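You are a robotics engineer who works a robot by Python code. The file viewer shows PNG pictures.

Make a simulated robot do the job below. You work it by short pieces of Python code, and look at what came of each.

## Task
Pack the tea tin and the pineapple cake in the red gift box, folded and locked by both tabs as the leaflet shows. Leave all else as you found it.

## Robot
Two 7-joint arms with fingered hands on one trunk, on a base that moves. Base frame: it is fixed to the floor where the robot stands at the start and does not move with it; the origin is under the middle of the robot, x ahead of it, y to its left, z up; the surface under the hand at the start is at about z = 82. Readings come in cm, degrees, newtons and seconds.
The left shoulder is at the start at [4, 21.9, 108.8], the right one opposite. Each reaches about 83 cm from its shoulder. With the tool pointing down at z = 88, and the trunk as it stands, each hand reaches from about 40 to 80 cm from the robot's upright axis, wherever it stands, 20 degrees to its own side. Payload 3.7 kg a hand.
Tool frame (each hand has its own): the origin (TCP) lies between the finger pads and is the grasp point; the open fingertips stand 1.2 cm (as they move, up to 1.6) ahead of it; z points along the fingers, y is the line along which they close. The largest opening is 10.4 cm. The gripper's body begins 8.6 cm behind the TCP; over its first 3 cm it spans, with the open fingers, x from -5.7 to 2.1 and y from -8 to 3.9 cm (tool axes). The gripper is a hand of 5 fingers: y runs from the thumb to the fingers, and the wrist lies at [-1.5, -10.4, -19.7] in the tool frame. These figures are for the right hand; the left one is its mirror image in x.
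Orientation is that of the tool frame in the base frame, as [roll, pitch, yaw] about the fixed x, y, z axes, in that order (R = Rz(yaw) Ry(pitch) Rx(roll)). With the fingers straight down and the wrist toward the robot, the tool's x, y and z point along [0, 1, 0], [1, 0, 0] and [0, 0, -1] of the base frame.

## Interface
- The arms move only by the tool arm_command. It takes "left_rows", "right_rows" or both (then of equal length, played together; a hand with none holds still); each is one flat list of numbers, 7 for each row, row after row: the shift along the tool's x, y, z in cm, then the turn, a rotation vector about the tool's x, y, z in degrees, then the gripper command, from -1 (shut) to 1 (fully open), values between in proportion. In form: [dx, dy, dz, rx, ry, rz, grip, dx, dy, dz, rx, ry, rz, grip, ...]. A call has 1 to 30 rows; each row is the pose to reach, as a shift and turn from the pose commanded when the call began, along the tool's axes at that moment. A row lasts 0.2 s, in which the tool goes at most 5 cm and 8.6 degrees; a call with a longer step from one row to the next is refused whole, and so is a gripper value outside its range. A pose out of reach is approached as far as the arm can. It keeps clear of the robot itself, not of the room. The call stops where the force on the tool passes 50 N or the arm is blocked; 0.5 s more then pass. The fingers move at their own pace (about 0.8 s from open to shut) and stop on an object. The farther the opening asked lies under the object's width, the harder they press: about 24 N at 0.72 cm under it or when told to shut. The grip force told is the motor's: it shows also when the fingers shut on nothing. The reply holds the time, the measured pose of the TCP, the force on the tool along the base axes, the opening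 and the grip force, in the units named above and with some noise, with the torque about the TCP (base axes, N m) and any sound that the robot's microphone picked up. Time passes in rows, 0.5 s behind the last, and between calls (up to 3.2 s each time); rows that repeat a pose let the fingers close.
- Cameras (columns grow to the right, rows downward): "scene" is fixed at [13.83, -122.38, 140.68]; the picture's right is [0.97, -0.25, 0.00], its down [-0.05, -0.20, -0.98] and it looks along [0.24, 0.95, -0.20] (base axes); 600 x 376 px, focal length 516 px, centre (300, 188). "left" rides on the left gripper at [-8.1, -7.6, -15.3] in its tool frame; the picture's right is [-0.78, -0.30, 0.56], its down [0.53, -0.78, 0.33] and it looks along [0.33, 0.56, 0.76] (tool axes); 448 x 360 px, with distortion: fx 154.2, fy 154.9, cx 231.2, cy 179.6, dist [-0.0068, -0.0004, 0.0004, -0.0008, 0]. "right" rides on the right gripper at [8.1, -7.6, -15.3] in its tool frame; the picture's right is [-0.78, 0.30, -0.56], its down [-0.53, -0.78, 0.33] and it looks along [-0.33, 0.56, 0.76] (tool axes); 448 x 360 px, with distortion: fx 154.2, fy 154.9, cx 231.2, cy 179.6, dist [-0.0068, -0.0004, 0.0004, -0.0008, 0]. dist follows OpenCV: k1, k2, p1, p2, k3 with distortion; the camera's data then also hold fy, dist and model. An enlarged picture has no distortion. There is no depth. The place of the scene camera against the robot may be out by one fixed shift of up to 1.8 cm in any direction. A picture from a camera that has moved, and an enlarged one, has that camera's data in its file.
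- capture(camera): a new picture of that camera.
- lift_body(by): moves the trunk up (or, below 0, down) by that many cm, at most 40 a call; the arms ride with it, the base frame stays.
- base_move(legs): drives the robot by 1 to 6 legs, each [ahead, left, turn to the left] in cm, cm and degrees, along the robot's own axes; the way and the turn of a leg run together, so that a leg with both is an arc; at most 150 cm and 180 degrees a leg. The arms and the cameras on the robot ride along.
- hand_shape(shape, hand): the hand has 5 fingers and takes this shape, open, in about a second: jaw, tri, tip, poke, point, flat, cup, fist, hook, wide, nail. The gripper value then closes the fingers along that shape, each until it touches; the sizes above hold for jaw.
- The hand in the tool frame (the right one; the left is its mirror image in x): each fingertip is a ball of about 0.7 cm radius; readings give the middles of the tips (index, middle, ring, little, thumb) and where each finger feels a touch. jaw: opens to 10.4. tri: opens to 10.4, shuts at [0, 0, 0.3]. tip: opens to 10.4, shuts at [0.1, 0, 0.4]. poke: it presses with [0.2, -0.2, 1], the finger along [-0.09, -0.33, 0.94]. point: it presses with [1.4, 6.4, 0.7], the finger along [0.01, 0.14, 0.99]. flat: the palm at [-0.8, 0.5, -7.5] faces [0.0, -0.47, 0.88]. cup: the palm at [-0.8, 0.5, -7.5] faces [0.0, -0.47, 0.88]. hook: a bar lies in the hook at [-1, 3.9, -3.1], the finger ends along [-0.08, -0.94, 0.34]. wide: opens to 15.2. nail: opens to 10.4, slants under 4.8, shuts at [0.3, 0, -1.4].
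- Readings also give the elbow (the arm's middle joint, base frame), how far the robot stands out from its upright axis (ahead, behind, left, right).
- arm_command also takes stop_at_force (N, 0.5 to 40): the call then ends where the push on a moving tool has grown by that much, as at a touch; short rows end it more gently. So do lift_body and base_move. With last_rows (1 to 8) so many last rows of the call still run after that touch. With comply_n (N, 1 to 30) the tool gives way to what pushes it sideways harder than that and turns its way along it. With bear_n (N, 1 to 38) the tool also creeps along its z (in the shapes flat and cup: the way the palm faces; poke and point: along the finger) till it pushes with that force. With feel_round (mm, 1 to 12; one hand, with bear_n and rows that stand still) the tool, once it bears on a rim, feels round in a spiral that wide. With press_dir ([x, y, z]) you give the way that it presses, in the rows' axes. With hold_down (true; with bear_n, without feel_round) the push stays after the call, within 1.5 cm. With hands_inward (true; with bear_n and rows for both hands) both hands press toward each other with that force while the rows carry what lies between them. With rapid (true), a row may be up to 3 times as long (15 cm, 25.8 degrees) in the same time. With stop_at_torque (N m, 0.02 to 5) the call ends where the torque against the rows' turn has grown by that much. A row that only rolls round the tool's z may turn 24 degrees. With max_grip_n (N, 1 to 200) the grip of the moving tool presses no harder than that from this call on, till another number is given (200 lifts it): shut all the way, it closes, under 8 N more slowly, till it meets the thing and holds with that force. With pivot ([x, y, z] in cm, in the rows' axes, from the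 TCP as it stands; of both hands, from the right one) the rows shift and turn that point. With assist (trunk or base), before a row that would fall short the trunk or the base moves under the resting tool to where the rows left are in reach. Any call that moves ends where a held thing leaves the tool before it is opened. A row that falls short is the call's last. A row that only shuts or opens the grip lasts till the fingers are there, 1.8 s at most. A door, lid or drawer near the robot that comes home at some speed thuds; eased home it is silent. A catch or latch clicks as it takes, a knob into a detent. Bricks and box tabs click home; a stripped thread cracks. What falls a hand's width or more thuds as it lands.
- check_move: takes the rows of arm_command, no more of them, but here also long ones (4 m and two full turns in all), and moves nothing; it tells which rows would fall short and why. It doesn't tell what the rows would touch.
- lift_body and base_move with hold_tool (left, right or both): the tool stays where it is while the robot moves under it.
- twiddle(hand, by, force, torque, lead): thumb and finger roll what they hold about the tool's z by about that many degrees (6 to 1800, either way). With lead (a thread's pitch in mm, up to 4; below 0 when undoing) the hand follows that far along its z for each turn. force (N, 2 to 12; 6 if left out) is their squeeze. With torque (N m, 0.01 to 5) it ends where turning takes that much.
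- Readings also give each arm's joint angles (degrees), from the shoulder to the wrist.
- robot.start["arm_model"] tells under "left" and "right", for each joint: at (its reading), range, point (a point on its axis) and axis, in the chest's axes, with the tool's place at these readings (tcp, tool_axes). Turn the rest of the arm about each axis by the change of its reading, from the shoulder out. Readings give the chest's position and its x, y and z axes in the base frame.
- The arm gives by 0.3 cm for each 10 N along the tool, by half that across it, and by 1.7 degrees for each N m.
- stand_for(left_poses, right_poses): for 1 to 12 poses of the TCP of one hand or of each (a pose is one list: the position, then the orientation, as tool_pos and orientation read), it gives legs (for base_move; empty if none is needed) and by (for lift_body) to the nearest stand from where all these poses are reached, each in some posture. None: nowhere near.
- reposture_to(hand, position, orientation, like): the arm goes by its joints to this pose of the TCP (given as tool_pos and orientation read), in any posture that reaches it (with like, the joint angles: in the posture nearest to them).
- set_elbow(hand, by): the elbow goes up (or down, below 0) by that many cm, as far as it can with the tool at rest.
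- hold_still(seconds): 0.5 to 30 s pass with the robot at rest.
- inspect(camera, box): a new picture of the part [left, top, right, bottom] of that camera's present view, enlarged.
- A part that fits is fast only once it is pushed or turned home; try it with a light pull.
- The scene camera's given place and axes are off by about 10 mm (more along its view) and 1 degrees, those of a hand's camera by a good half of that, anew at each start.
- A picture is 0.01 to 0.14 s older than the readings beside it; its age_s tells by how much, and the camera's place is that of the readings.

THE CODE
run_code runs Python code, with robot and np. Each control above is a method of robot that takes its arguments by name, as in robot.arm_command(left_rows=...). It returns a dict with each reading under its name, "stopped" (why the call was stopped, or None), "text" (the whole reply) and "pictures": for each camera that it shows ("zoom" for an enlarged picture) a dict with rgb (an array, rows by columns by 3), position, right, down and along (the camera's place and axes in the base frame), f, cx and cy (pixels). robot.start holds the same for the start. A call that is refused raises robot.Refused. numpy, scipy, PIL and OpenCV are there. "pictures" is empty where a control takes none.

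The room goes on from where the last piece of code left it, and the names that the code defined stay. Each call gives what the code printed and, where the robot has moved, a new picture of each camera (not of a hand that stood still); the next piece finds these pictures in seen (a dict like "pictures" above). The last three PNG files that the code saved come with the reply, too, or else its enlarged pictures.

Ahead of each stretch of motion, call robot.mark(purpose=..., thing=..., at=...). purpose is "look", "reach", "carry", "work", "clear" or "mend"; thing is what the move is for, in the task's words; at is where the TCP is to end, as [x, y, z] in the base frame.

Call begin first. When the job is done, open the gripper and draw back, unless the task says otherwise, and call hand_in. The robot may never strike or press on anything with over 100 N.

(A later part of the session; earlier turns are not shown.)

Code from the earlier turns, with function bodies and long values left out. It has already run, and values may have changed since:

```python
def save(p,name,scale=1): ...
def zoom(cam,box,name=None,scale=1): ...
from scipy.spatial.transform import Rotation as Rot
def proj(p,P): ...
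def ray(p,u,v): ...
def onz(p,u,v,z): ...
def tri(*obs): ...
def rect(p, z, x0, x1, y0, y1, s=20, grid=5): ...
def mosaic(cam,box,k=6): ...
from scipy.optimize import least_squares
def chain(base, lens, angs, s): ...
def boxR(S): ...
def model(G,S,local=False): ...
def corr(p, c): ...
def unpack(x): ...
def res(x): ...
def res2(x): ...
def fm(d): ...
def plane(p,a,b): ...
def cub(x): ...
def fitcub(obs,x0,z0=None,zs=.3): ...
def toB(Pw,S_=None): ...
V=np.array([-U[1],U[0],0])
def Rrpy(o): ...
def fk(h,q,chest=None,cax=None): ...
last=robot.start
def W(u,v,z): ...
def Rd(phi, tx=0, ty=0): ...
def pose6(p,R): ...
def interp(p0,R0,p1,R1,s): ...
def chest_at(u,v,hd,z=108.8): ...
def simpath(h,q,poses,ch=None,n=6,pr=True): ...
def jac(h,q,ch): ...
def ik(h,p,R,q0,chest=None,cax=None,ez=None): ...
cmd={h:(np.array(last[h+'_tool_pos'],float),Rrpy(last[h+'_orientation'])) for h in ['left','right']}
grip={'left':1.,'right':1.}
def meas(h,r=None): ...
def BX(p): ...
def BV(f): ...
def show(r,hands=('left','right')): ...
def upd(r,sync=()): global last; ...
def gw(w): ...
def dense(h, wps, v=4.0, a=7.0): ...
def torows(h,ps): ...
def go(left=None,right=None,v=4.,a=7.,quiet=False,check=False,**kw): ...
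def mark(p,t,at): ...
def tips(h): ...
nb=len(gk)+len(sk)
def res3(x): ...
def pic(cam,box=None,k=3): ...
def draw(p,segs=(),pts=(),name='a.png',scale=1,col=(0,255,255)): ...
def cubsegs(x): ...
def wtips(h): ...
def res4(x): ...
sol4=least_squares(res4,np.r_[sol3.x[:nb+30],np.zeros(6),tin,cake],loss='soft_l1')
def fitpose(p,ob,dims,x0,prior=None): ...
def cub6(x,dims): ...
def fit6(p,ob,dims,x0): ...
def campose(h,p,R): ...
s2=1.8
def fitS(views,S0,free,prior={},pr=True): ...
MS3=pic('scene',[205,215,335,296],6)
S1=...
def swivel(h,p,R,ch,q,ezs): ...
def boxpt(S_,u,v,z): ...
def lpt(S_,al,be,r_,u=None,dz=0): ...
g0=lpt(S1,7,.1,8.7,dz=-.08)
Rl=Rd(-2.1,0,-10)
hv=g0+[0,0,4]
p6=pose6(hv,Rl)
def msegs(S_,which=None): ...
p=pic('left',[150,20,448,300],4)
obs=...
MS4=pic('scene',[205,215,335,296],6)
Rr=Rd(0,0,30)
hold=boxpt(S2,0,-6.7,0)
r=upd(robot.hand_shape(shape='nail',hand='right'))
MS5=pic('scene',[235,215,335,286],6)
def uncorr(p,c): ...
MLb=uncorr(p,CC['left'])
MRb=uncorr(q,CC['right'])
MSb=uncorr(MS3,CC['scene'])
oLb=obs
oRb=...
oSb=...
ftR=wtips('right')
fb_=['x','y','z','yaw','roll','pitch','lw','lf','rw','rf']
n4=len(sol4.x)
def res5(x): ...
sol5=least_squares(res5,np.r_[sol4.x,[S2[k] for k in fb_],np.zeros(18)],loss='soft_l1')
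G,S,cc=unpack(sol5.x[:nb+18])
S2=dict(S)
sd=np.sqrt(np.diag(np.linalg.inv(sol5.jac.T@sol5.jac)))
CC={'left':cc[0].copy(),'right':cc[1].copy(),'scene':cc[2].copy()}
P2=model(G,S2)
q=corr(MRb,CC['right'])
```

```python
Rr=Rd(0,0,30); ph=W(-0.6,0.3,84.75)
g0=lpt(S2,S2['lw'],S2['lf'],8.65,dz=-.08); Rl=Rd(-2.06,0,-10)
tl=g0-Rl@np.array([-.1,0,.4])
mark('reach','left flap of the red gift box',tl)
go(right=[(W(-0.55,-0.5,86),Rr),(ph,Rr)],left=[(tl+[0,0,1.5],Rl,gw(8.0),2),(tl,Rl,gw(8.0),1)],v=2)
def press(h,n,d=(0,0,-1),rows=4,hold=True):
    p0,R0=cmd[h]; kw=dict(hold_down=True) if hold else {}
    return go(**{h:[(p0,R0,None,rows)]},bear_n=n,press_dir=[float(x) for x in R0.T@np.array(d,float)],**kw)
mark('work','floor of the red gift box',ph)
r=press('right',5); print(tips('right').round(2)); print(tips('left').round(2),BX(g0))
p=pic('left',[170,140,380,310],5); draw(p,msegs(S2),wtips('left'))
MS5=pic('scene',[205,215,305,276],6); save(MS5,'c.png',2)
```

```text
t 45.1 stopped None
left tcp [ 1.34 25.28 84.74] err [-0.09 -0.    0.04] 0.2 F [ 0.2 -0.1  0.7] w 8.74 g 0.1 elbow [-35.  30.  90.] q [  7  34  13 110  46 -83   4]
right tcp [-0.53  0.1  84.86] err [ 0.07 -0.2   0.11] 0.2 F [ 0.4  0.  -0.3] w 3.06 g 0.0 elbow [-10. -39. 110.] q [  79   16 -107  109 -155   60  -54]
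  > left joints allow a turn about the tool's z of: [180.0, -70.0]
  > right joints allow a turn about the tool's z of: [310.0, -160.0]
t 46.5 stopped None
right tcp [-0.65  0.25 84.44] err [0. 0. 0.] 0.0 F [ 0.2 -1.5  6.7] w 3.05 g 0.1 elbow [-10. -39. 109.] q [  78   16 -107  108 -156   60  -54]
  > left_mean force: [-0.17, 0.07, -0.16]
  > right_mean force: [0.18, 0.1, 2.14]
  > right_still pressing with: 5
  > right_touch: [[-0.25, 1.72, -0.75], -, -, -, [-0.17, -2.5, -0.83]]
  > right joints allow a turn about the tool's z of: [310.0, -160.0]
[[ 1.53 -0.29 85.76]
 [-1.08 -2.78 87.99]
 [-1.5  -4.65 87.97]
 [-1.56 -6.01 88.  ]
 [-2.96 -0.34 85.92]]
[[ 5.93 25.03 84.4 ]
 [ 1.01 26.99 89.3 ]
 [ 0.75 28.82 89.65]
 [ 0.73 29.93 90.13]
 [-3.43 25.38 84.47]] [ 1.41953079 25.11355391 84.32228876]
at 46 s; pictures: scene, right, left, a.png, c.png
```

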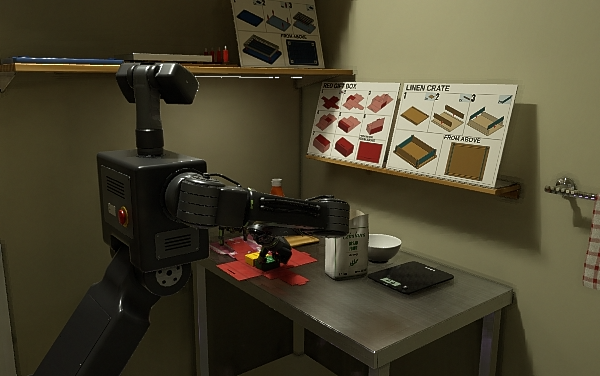

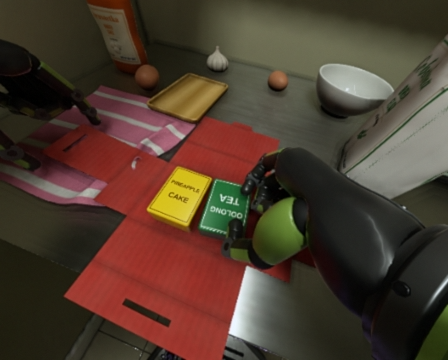

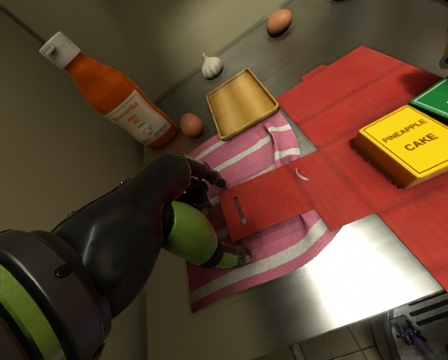

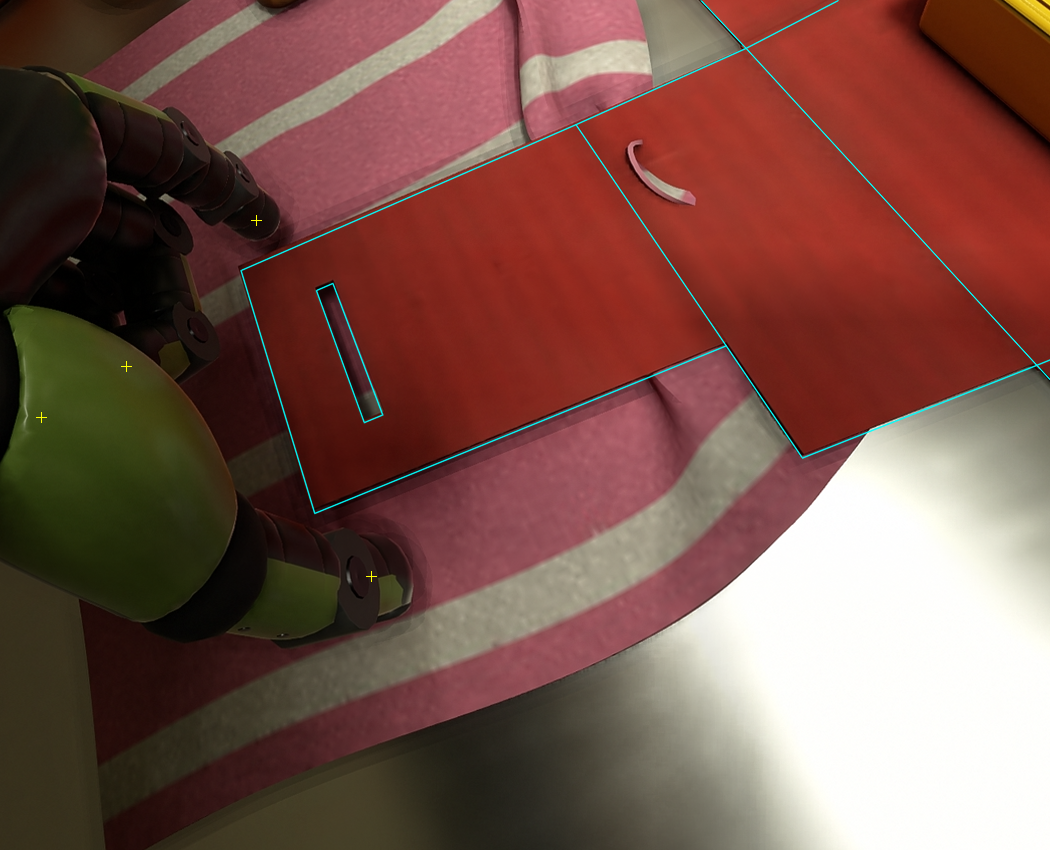

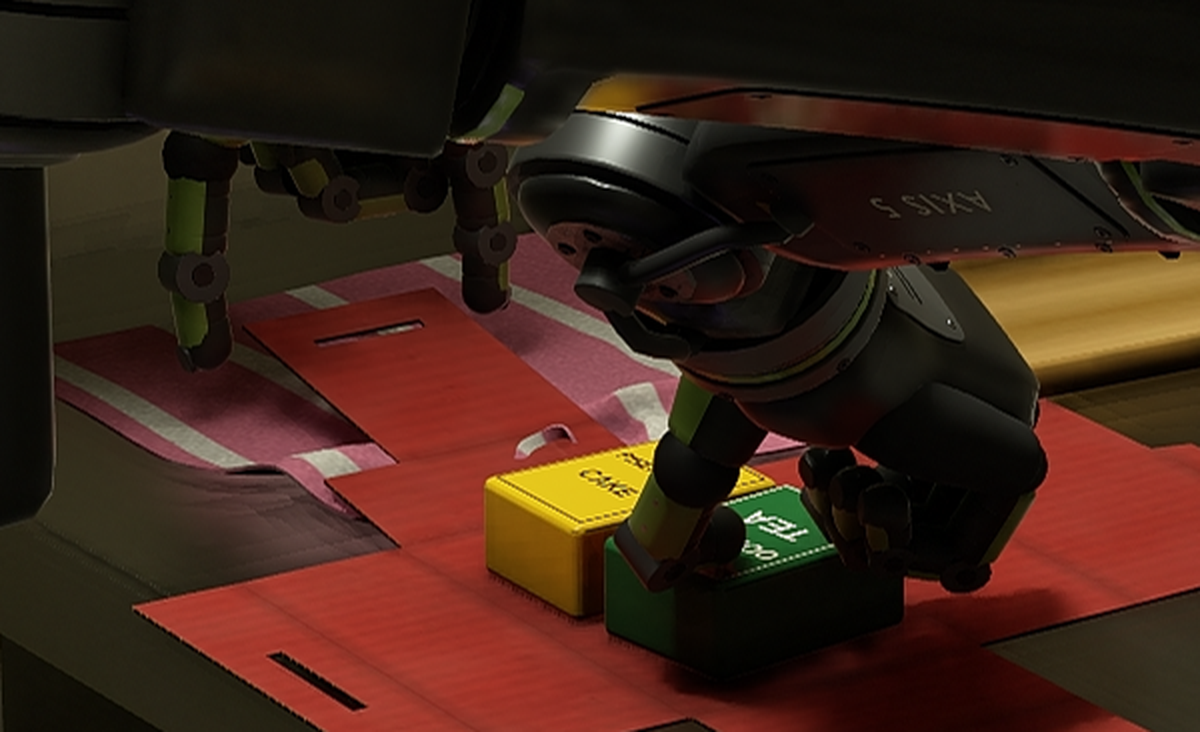

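```python
mark('work','left flap of the red gift box',lpt(S2,32,35,8.65))
r=go(left=[(tl+[0,0,-.03],Rl,-1)],max_grip_n=4); print(tips('left').round(2))
tp=np.array(r['left_fingertips']); off=(tp[0]+tp[4])/2; off[1]=0; print(off)
def lpose(S_,al,be,lean,r_=8.65):
    R=Rd(S_['yaw']-23.48,0,-lean); return (lpt(S_,al,be,r_,dz=-.08)-R@off,R)
if 5.7<r['left_width']<6.9:
    r=go(left=[lpose(S2,11,12,10),lpose(S2,16,22,10),lpose(S2,24,30,11),lpose(S2,32,35,12)],v=1.0)
S3=dict(S2,lw=32,lf=35)
p=pic('left',[170,100,400,330],4); draw(p,msegs(S3),wtips('left'))
MS5=pic('scene',[205,195,305,276],6); save(MS5,'c.png',2)
q=pic('right',[0,70,240,260],4); draw(q,msegs(S3),wtips('left'),'b.png')
```

```text
t 48.2 stopped None
left tcp [ 1.38 25.29 84.72] err [-0.05  0.01  0.05] 0.2 F [-0.5 -0.7  0.3] w 6.31 g 4.0 elbow [-35.  30.  90.] q [  7  34  13 109  46 -83   4]
  > left_touch: [[-0.02, 3.23, 0.47], -, -, -, [0.04, -3.22, 0.19]]
  > right_still pressing with: 5
  > right_touch: [[-0.28, 1.69, -0.78], -, -, -, [-0.32, -2.5, -0.69]]
  > left joints allow a turn about the tool's z of: [180.0, -70.0]
[[ 5.11 25.09 84.33]
 [ 1.01 27.15 89.79]
 [ 0.79 28.86 90.16]
 [ 0.79 30.   90.59]
 [-2.37 25.3  84.53]]
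[-0.045  0.     0.3  ]
t 51.0 stopped None
left tcp [ 1.   19.36 93.27] err [-0.16  0.04  0.13] 0.2 F [0.9 0.  0.3] w 6.29 g 4.1 elbow [-30.  30.  92.] q [ 19  34   8 120  46 -98  18]
  > left_touch: [[0.06, 3.26, 0.39], -, -, -, [0.02, -3.24, 0.27]]
  > right_still pressing with: 5
  > right_touch: [-, -, -, -, [-0.2, -2.52, -0.76]]
  > left joints allow a turn about the tool's z of: [200.0, -130.0]
at 51 s; pictures: scene, left, a.png, c.png, b.png
```

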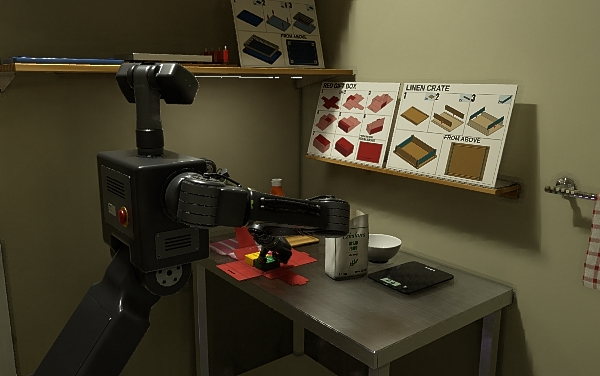

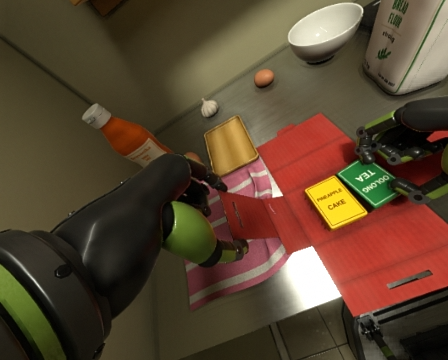

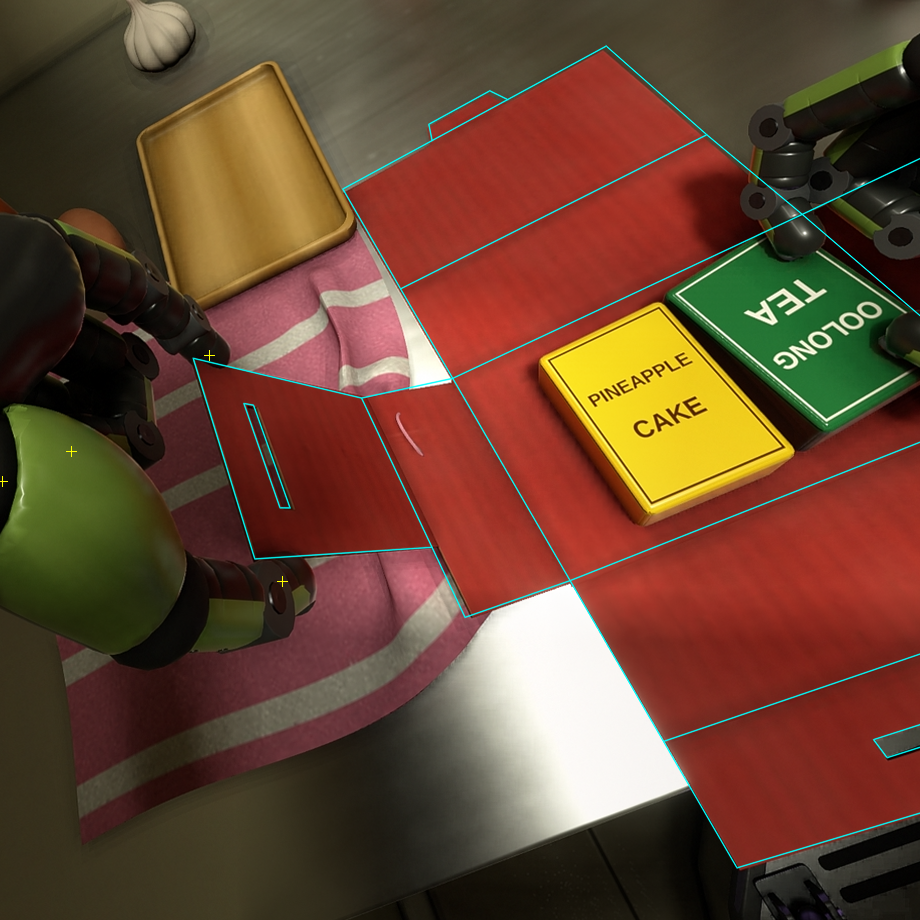

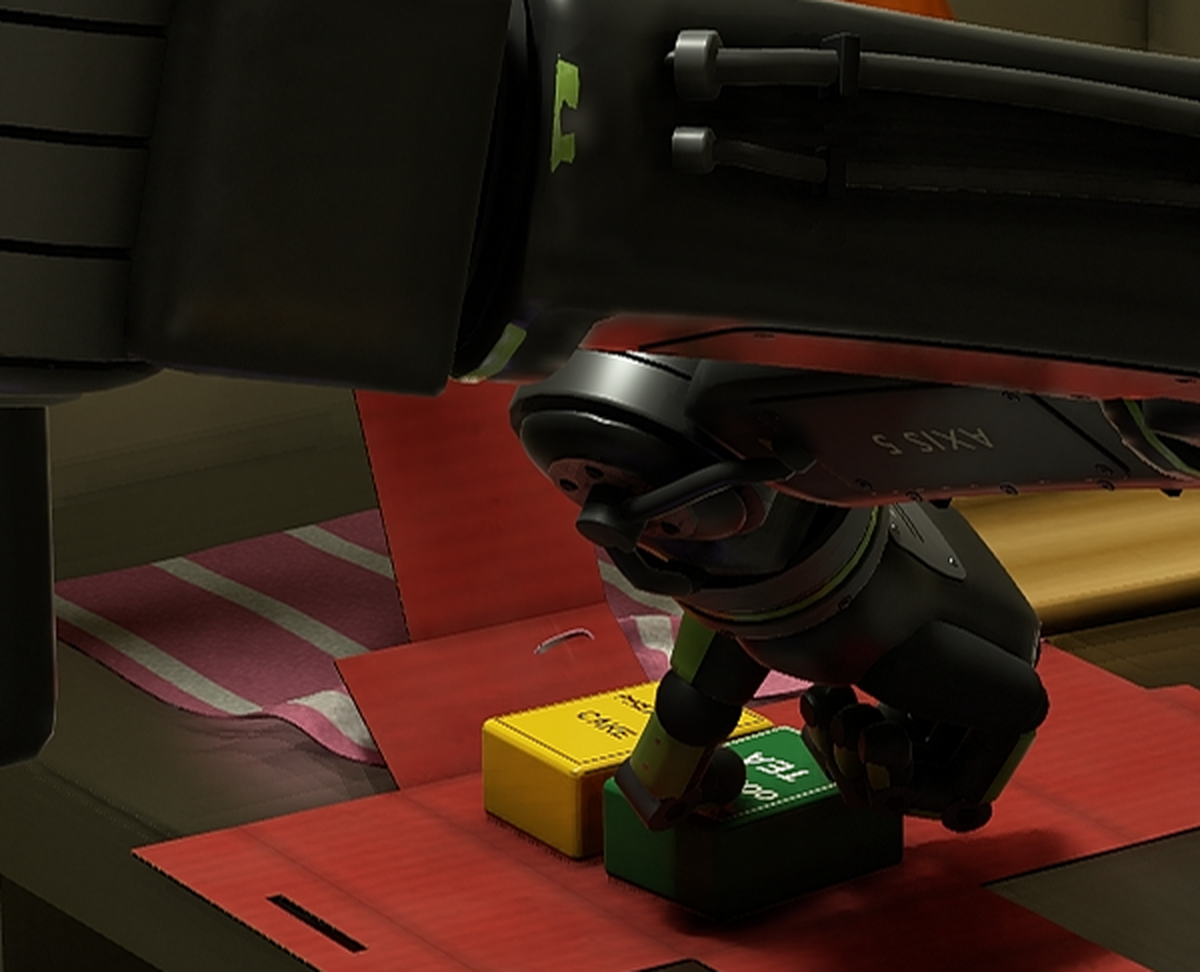

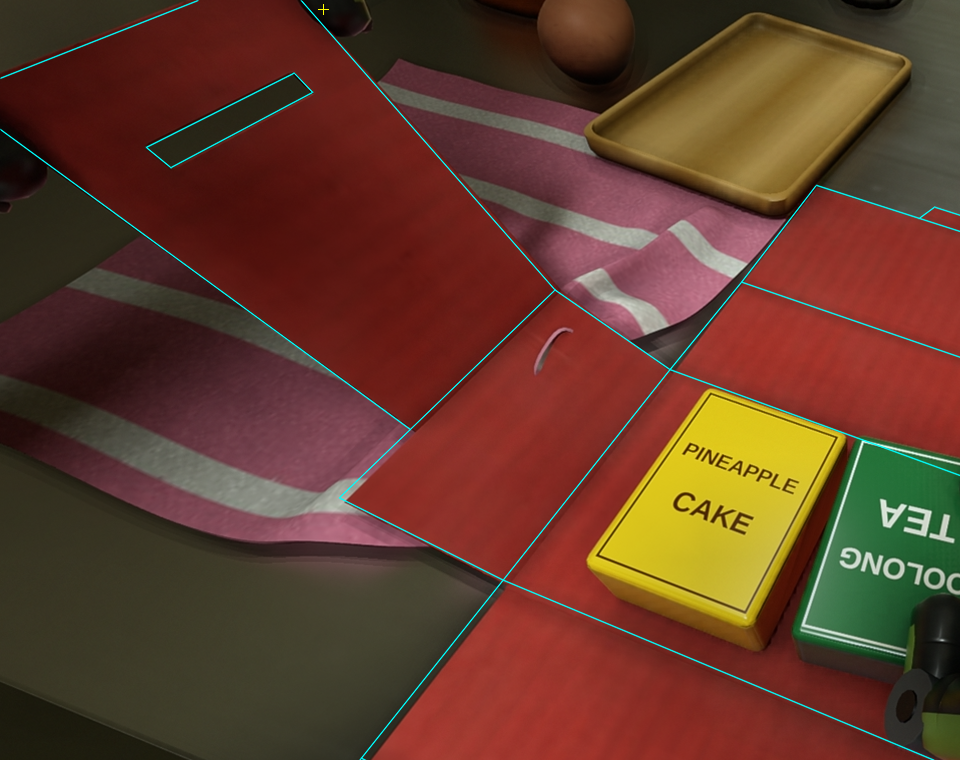

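```python
mark('work','left wall of the red gift box',lpt(S2,80,45,8.65))
r=go(left=[lpose(S2,44,38,14),lpose(S2,56,40,17),lpose(S2,68,42,20),lpose(S2,80,45,24)],v=1.5)
S3=dict(S2,lw=80,lf=45)
p=pic('left',[170,100,400,330],4); draw(p,msegs(S3),wtips('left'))
MS5=pic('scene',[205,195,305,276],6); save(MS5,'c.png',2)
q=pic('right',[0,70,240,260],4); draw(q,msegs(S3),wtips('left'),'b.png')
```

```text
t 53.5 stopped None
left tcp [ 0.63  8.05 94.2 ] err [-0.12  0.11 -0.04] 0.2 F [-0.2 -0.   0.5] w 6.28 g 4.0 elbow [-28.  25.  90.] q [ 21  26  -2 125  44 -97  34]
  > left_touch: [[-0.03, 3.25, 0.4], -, -, -, [0.03, -3.25, 0.31]]
  > right_still pressing with: 5
  > right_touch: [-, -, -, -, [-0.22, -2.63, -0.84]]
  > left joints allow a turn about the tool's z of: [210.0, -120.0]
at 53 s; pictures: scene, left, a.png, c.png, b.png
```

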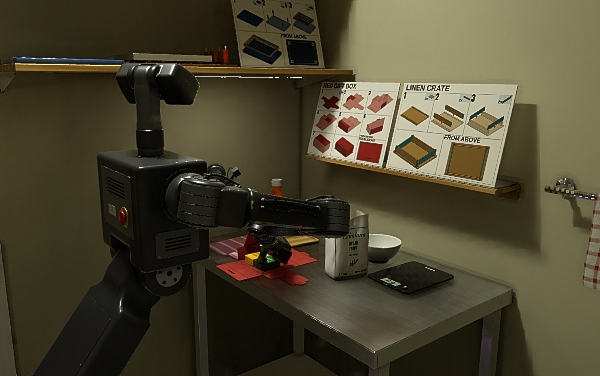

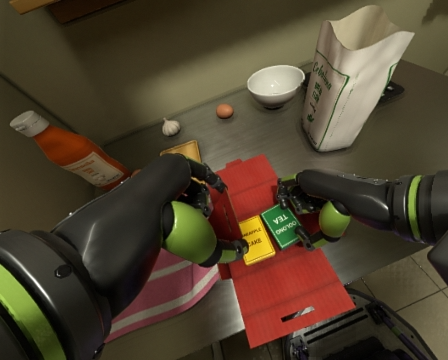

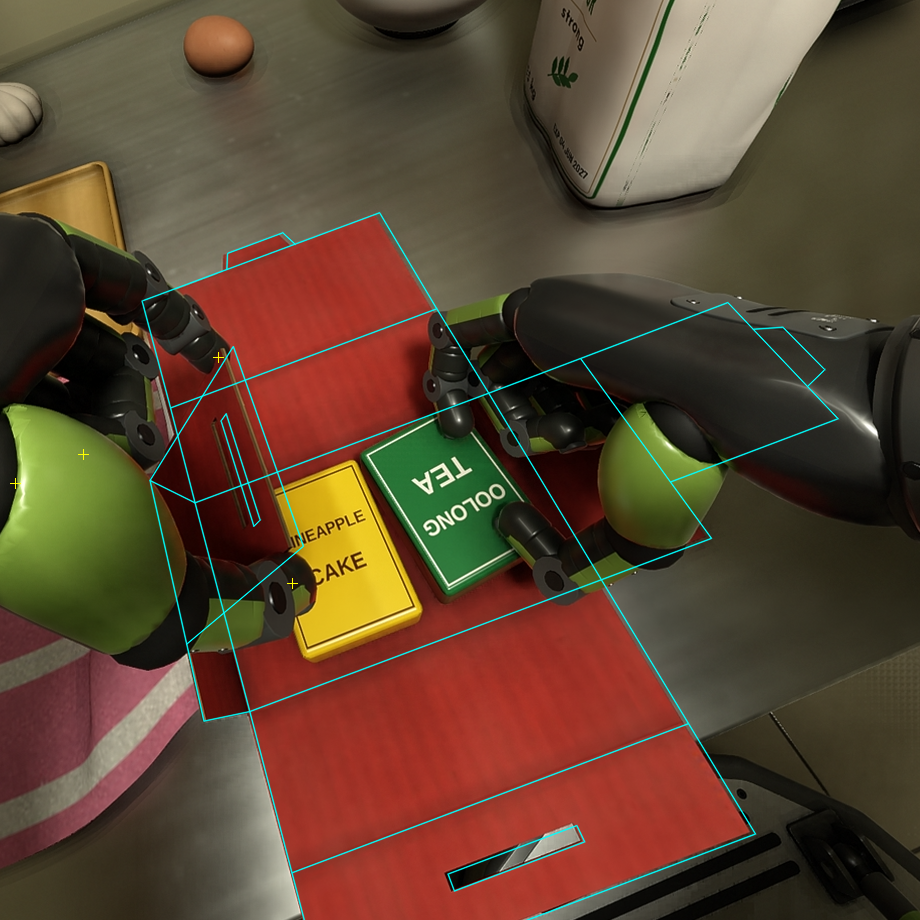

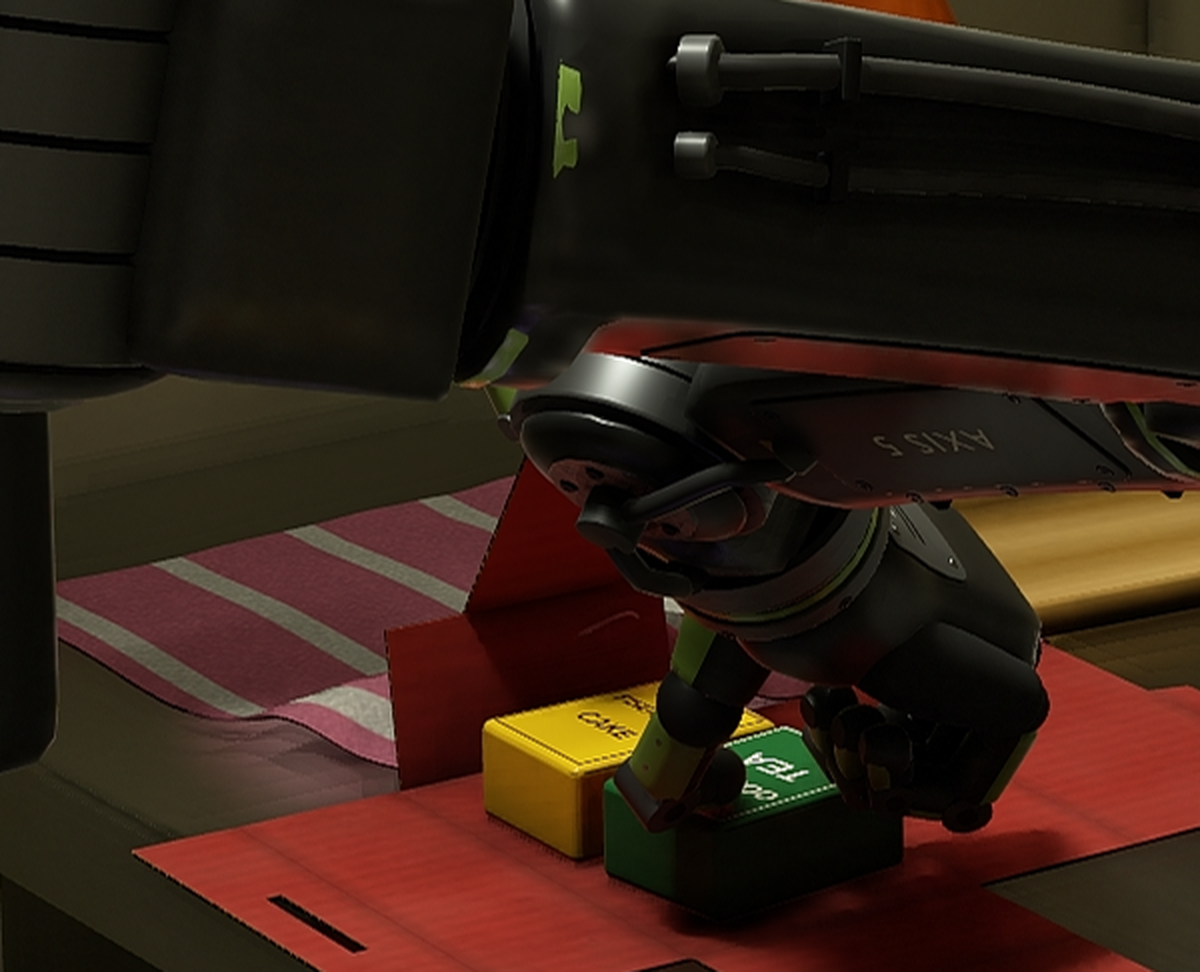

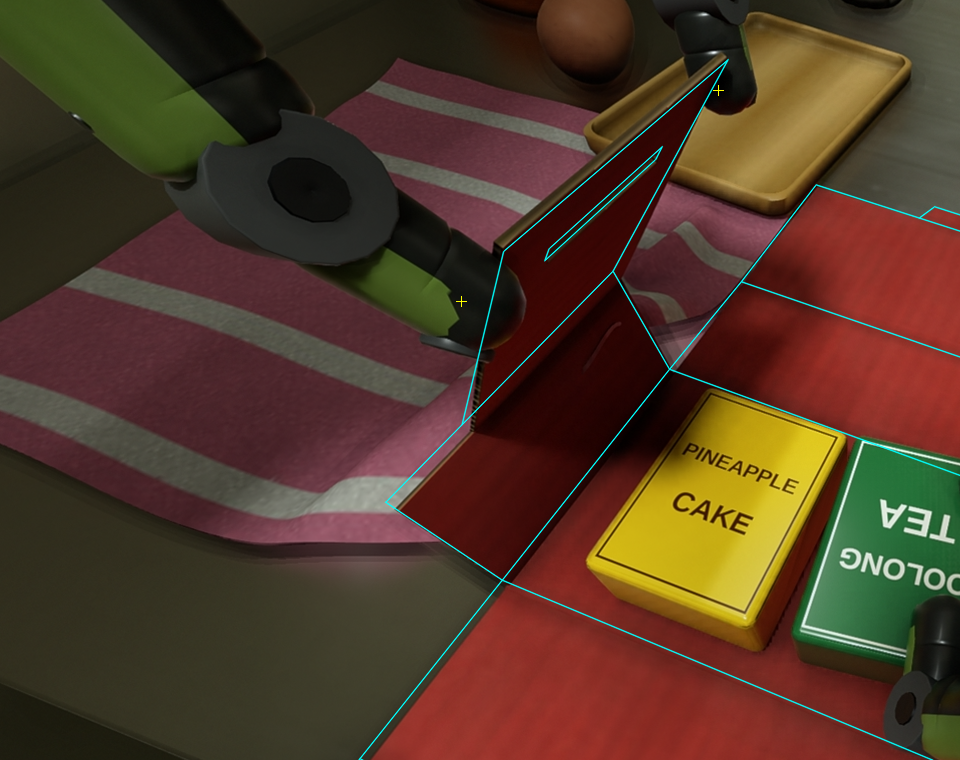

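```python
mark('work','left flap of the red gift box',lpt(S2,56,124,8.65))
r=go(left=[lpose(S2,74,62,25),lpose(S2,67,82,26),lpose(S2,61,102,27),lpose(S2,56,124,28)],v=1.5)
ph2=boxpt(S2,0.3,-9.2,0)+V*.55+[0,0,-.45]
mark('reach','right wall of the red gift box',ph2)
p0,R0=cmd['right']
go(right=[(p0+[0,0,.9],Rr),(W(-.5,-3.3,85),Rr),(ph2+[0,0,.6],Rr),(ph2,Rr)],v=2.5,quiet=True)
mark('work','right wall of the red gift box',ph2)
press('right',5); print(tips('right').round(2))
S3=dict(S2,lw=56,lf=124)
q=pic('right',[40,90,280,280],4); draw(q,msegs(S3),wtips('left'),'b.png')
```

```text
t 55.3 stopped None
left tcp [ 0.71  6.29 86.36] err [-0.01  0.2  -0.06] 0.1 F [ 0.6 -0.1 -0.5] w 6.27 g 4.0 elbow [-34.  24.  87.] q [ 10  23  -3 121  40 -82  28]
  > left_touch: [[0.0, 3.19, 0.41], -, -, -, [-0.01, -3.17, 0.29]]
  > right_still pressing with: 5
  > right_touch: [[-0.34, 1.94, -0.78], -, -, -, [-0.19, -2.49, -0.77]]
  > left joints allow a turn about the tool's z of: [210.0, -50.0]
t 58.1 stopped None
right tcp [-0.54 -4.45 81.53] err [0. 0. 0.] 0.0 F [-0.2 -1.1  5.3] w 3.14 g 0.1 elbow [-12. -43. 108.] q [  75   24 -109  110 -162   56  -54]
  > left_mean force: [0.53, 0.18, 0.04]
  > left_touch: [[0.02, 3.24, 0.37], -, -, -, [-0.06, -3.15, 0.34]]
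  > right_mean force: [0.51, -0.5, 3.28]
  > right_still pressing with: 5
  > right_touch: [[-0.31, 2.08, -0.75], -, -, -, [-0.14, -2.5, -0.82]]
  > right joints allow a turn about the tool's z of: [320.0, 0.0]
[[  1.77  -4.96  82.81]
 [ -0.98  -7.48  85.08]
 [ -1.39  -9.34  85.07]
 [ -1.51 -10.75  85.05]
 [ -2.84  -5.11  83.06]]
at 58 s; pictures: scene, right, left, b.png
```

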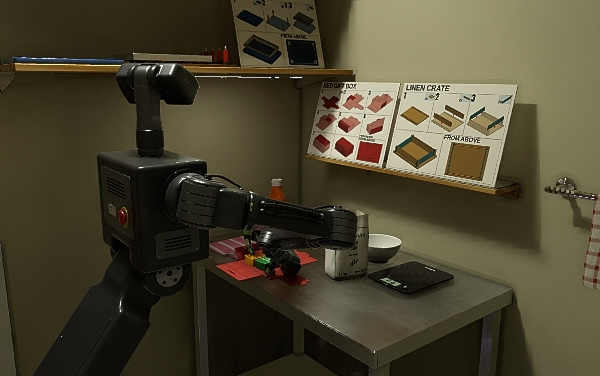

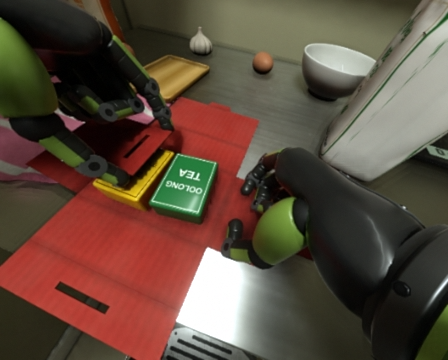

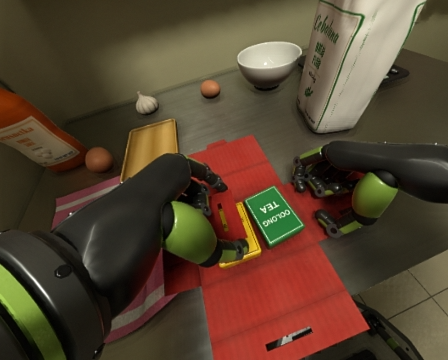

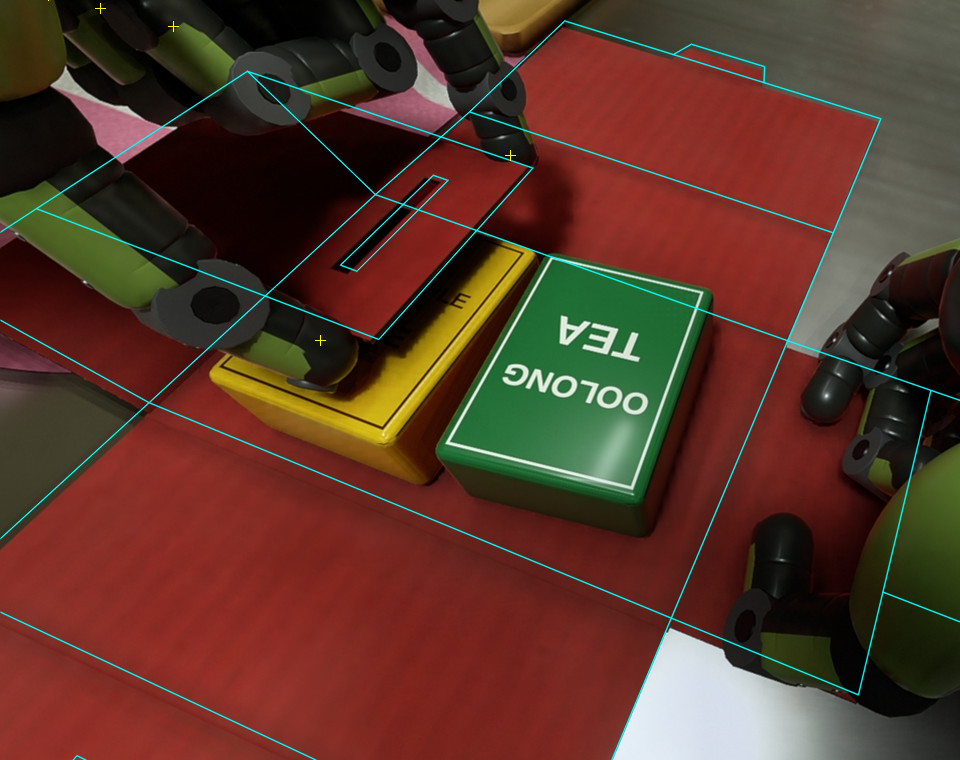

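```python
q=pic('right',[0,70,280,280],4); save(q,'b.png')
MS5=pic('scene',[205,205,305,286],6); draw(MS5,msegs(S3),wtips('left'),'c.png',2)
p=pic('left',[130,140,350,360],4); draw(p,msegs(S3),wtips('left'))
```

```text
at 58 s; pictures: b.png, c.png, a.png
```

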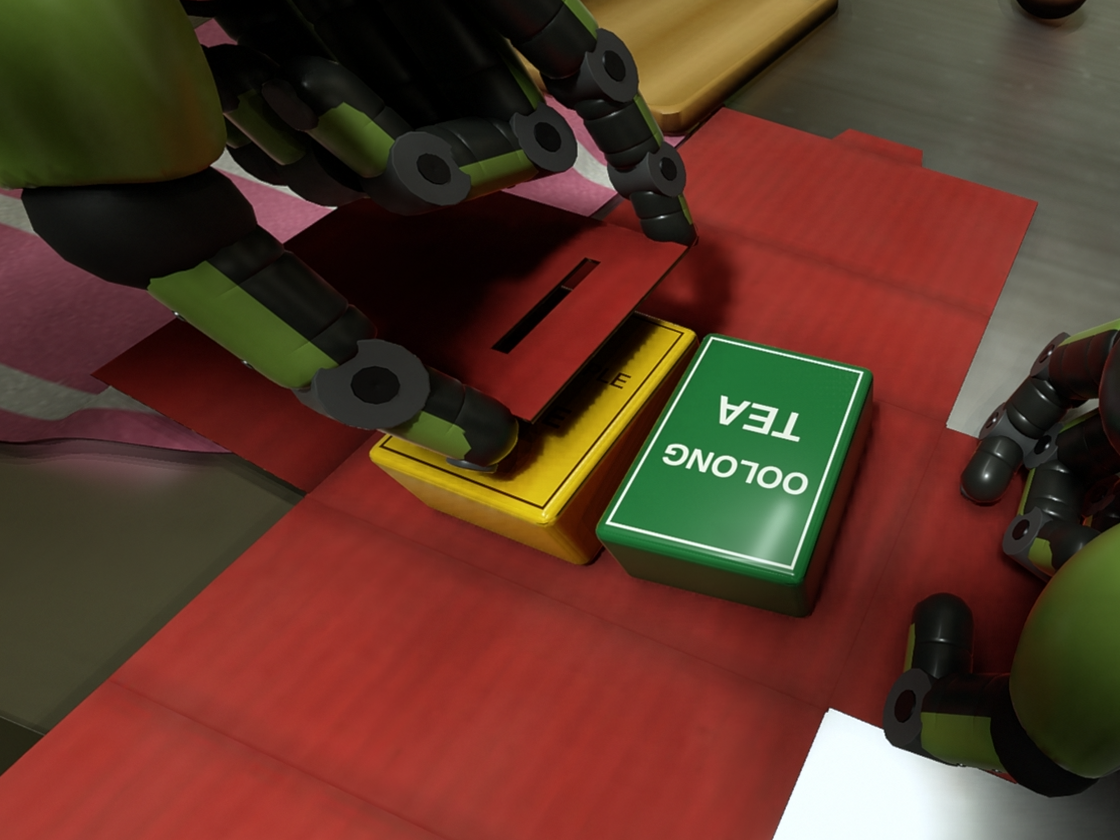

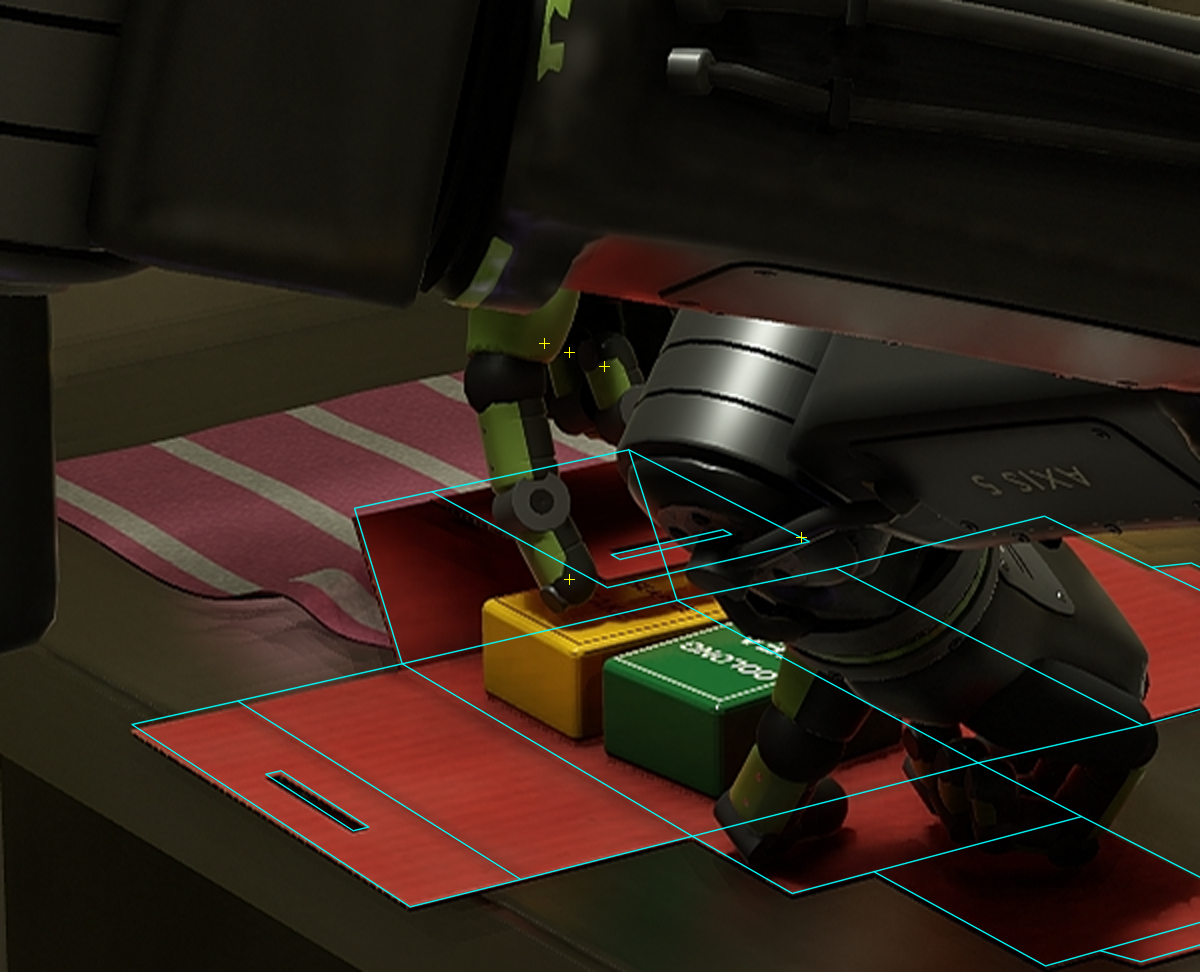

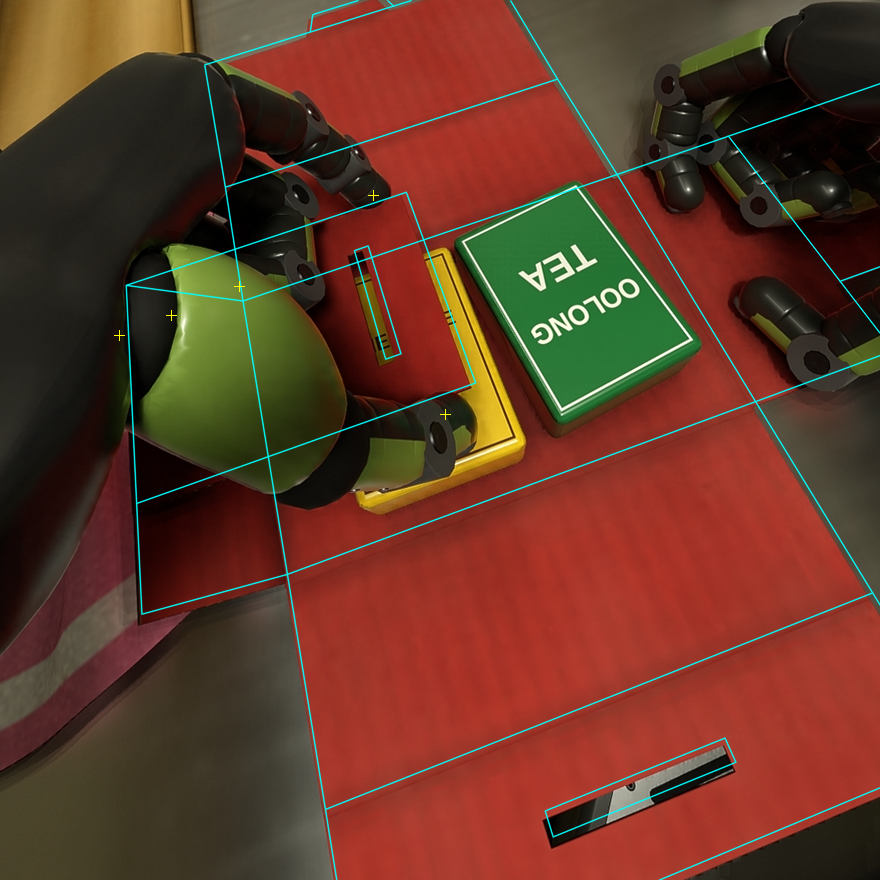

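```python
mark('work','left wall of the red gift box',lpt(S2,90,90,8.65))
path=[lpose(S2,a,180-a,28) for a in (70,85,100,112,122)]
r=go(left=path+[path[-1]]+[lpose(S2,a,180-a,28) for a in (110,100,90)],v=1.3)
q0_=pic('right',[0,70,280,280],3); draw(q0_,msegs(dict(S2,lw=90,lf=90)),wtips('left'),'a.png')
p0,R0=cmd['left']
r=go(left=[(p0,R0,gw(8.2))])
q=pic('right',[0,70,280,280],4); draw(q,msegs(dict(S2,lw=90,lf=90)),wtips('left'),'b.png')
MS5=pic('scene',[205,205,305,286],6); draw(MS5,msegs(dict(S2,lw=90,lf=90)),wtips('left'),'c.png',2)
```

```text
t 60.3 stopped None
left tcp [ 0.58  3.52 87.32] err [-0.05 -0.01  0.14] 0.1 F [-1.5 -0.3  0.3] w 6.27 g 4.1 elbow [-32.  22.  87.] q [ 12  21  -7 122  37 -84  32]
  > left_touch: [[-0.04, 3.17, 0.46], -, -, -, [-0.02, -3.22, 0.41]]
  > right_still pressing with: 5
  > right_touch: [[-0.29, 1.86, -0.83], -, -, -, [-0.25, -2.54, -0.58]]
  > left joints allow a turn about the tool's z of: [210.0, -50.0]
t 61.6 stopped None
left tcp [ 0.58  3.58 87.2 ] err [-0.05  0.05  0.02] 0.1 F [-0.7  0.1  0.5] w 8.47 g 0.1 elbow [-32.  22.  87.] q [ 12  21  -7 122  37 -84  32]
  > left_mean force: [-0.69, -0.11, 0.17]
  > right_mean force: [0.34, -0.38, 5.3]
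  > right_still pressing with: 5
  > right_touch: [-, -, -, -, [-0.17, -2.57, -0.64]]
  > left joints allow a turn about the tool's z of: [210.0, -50.0]
at 62 s; pictures: scene, left, a.png, b.png, c.png
```

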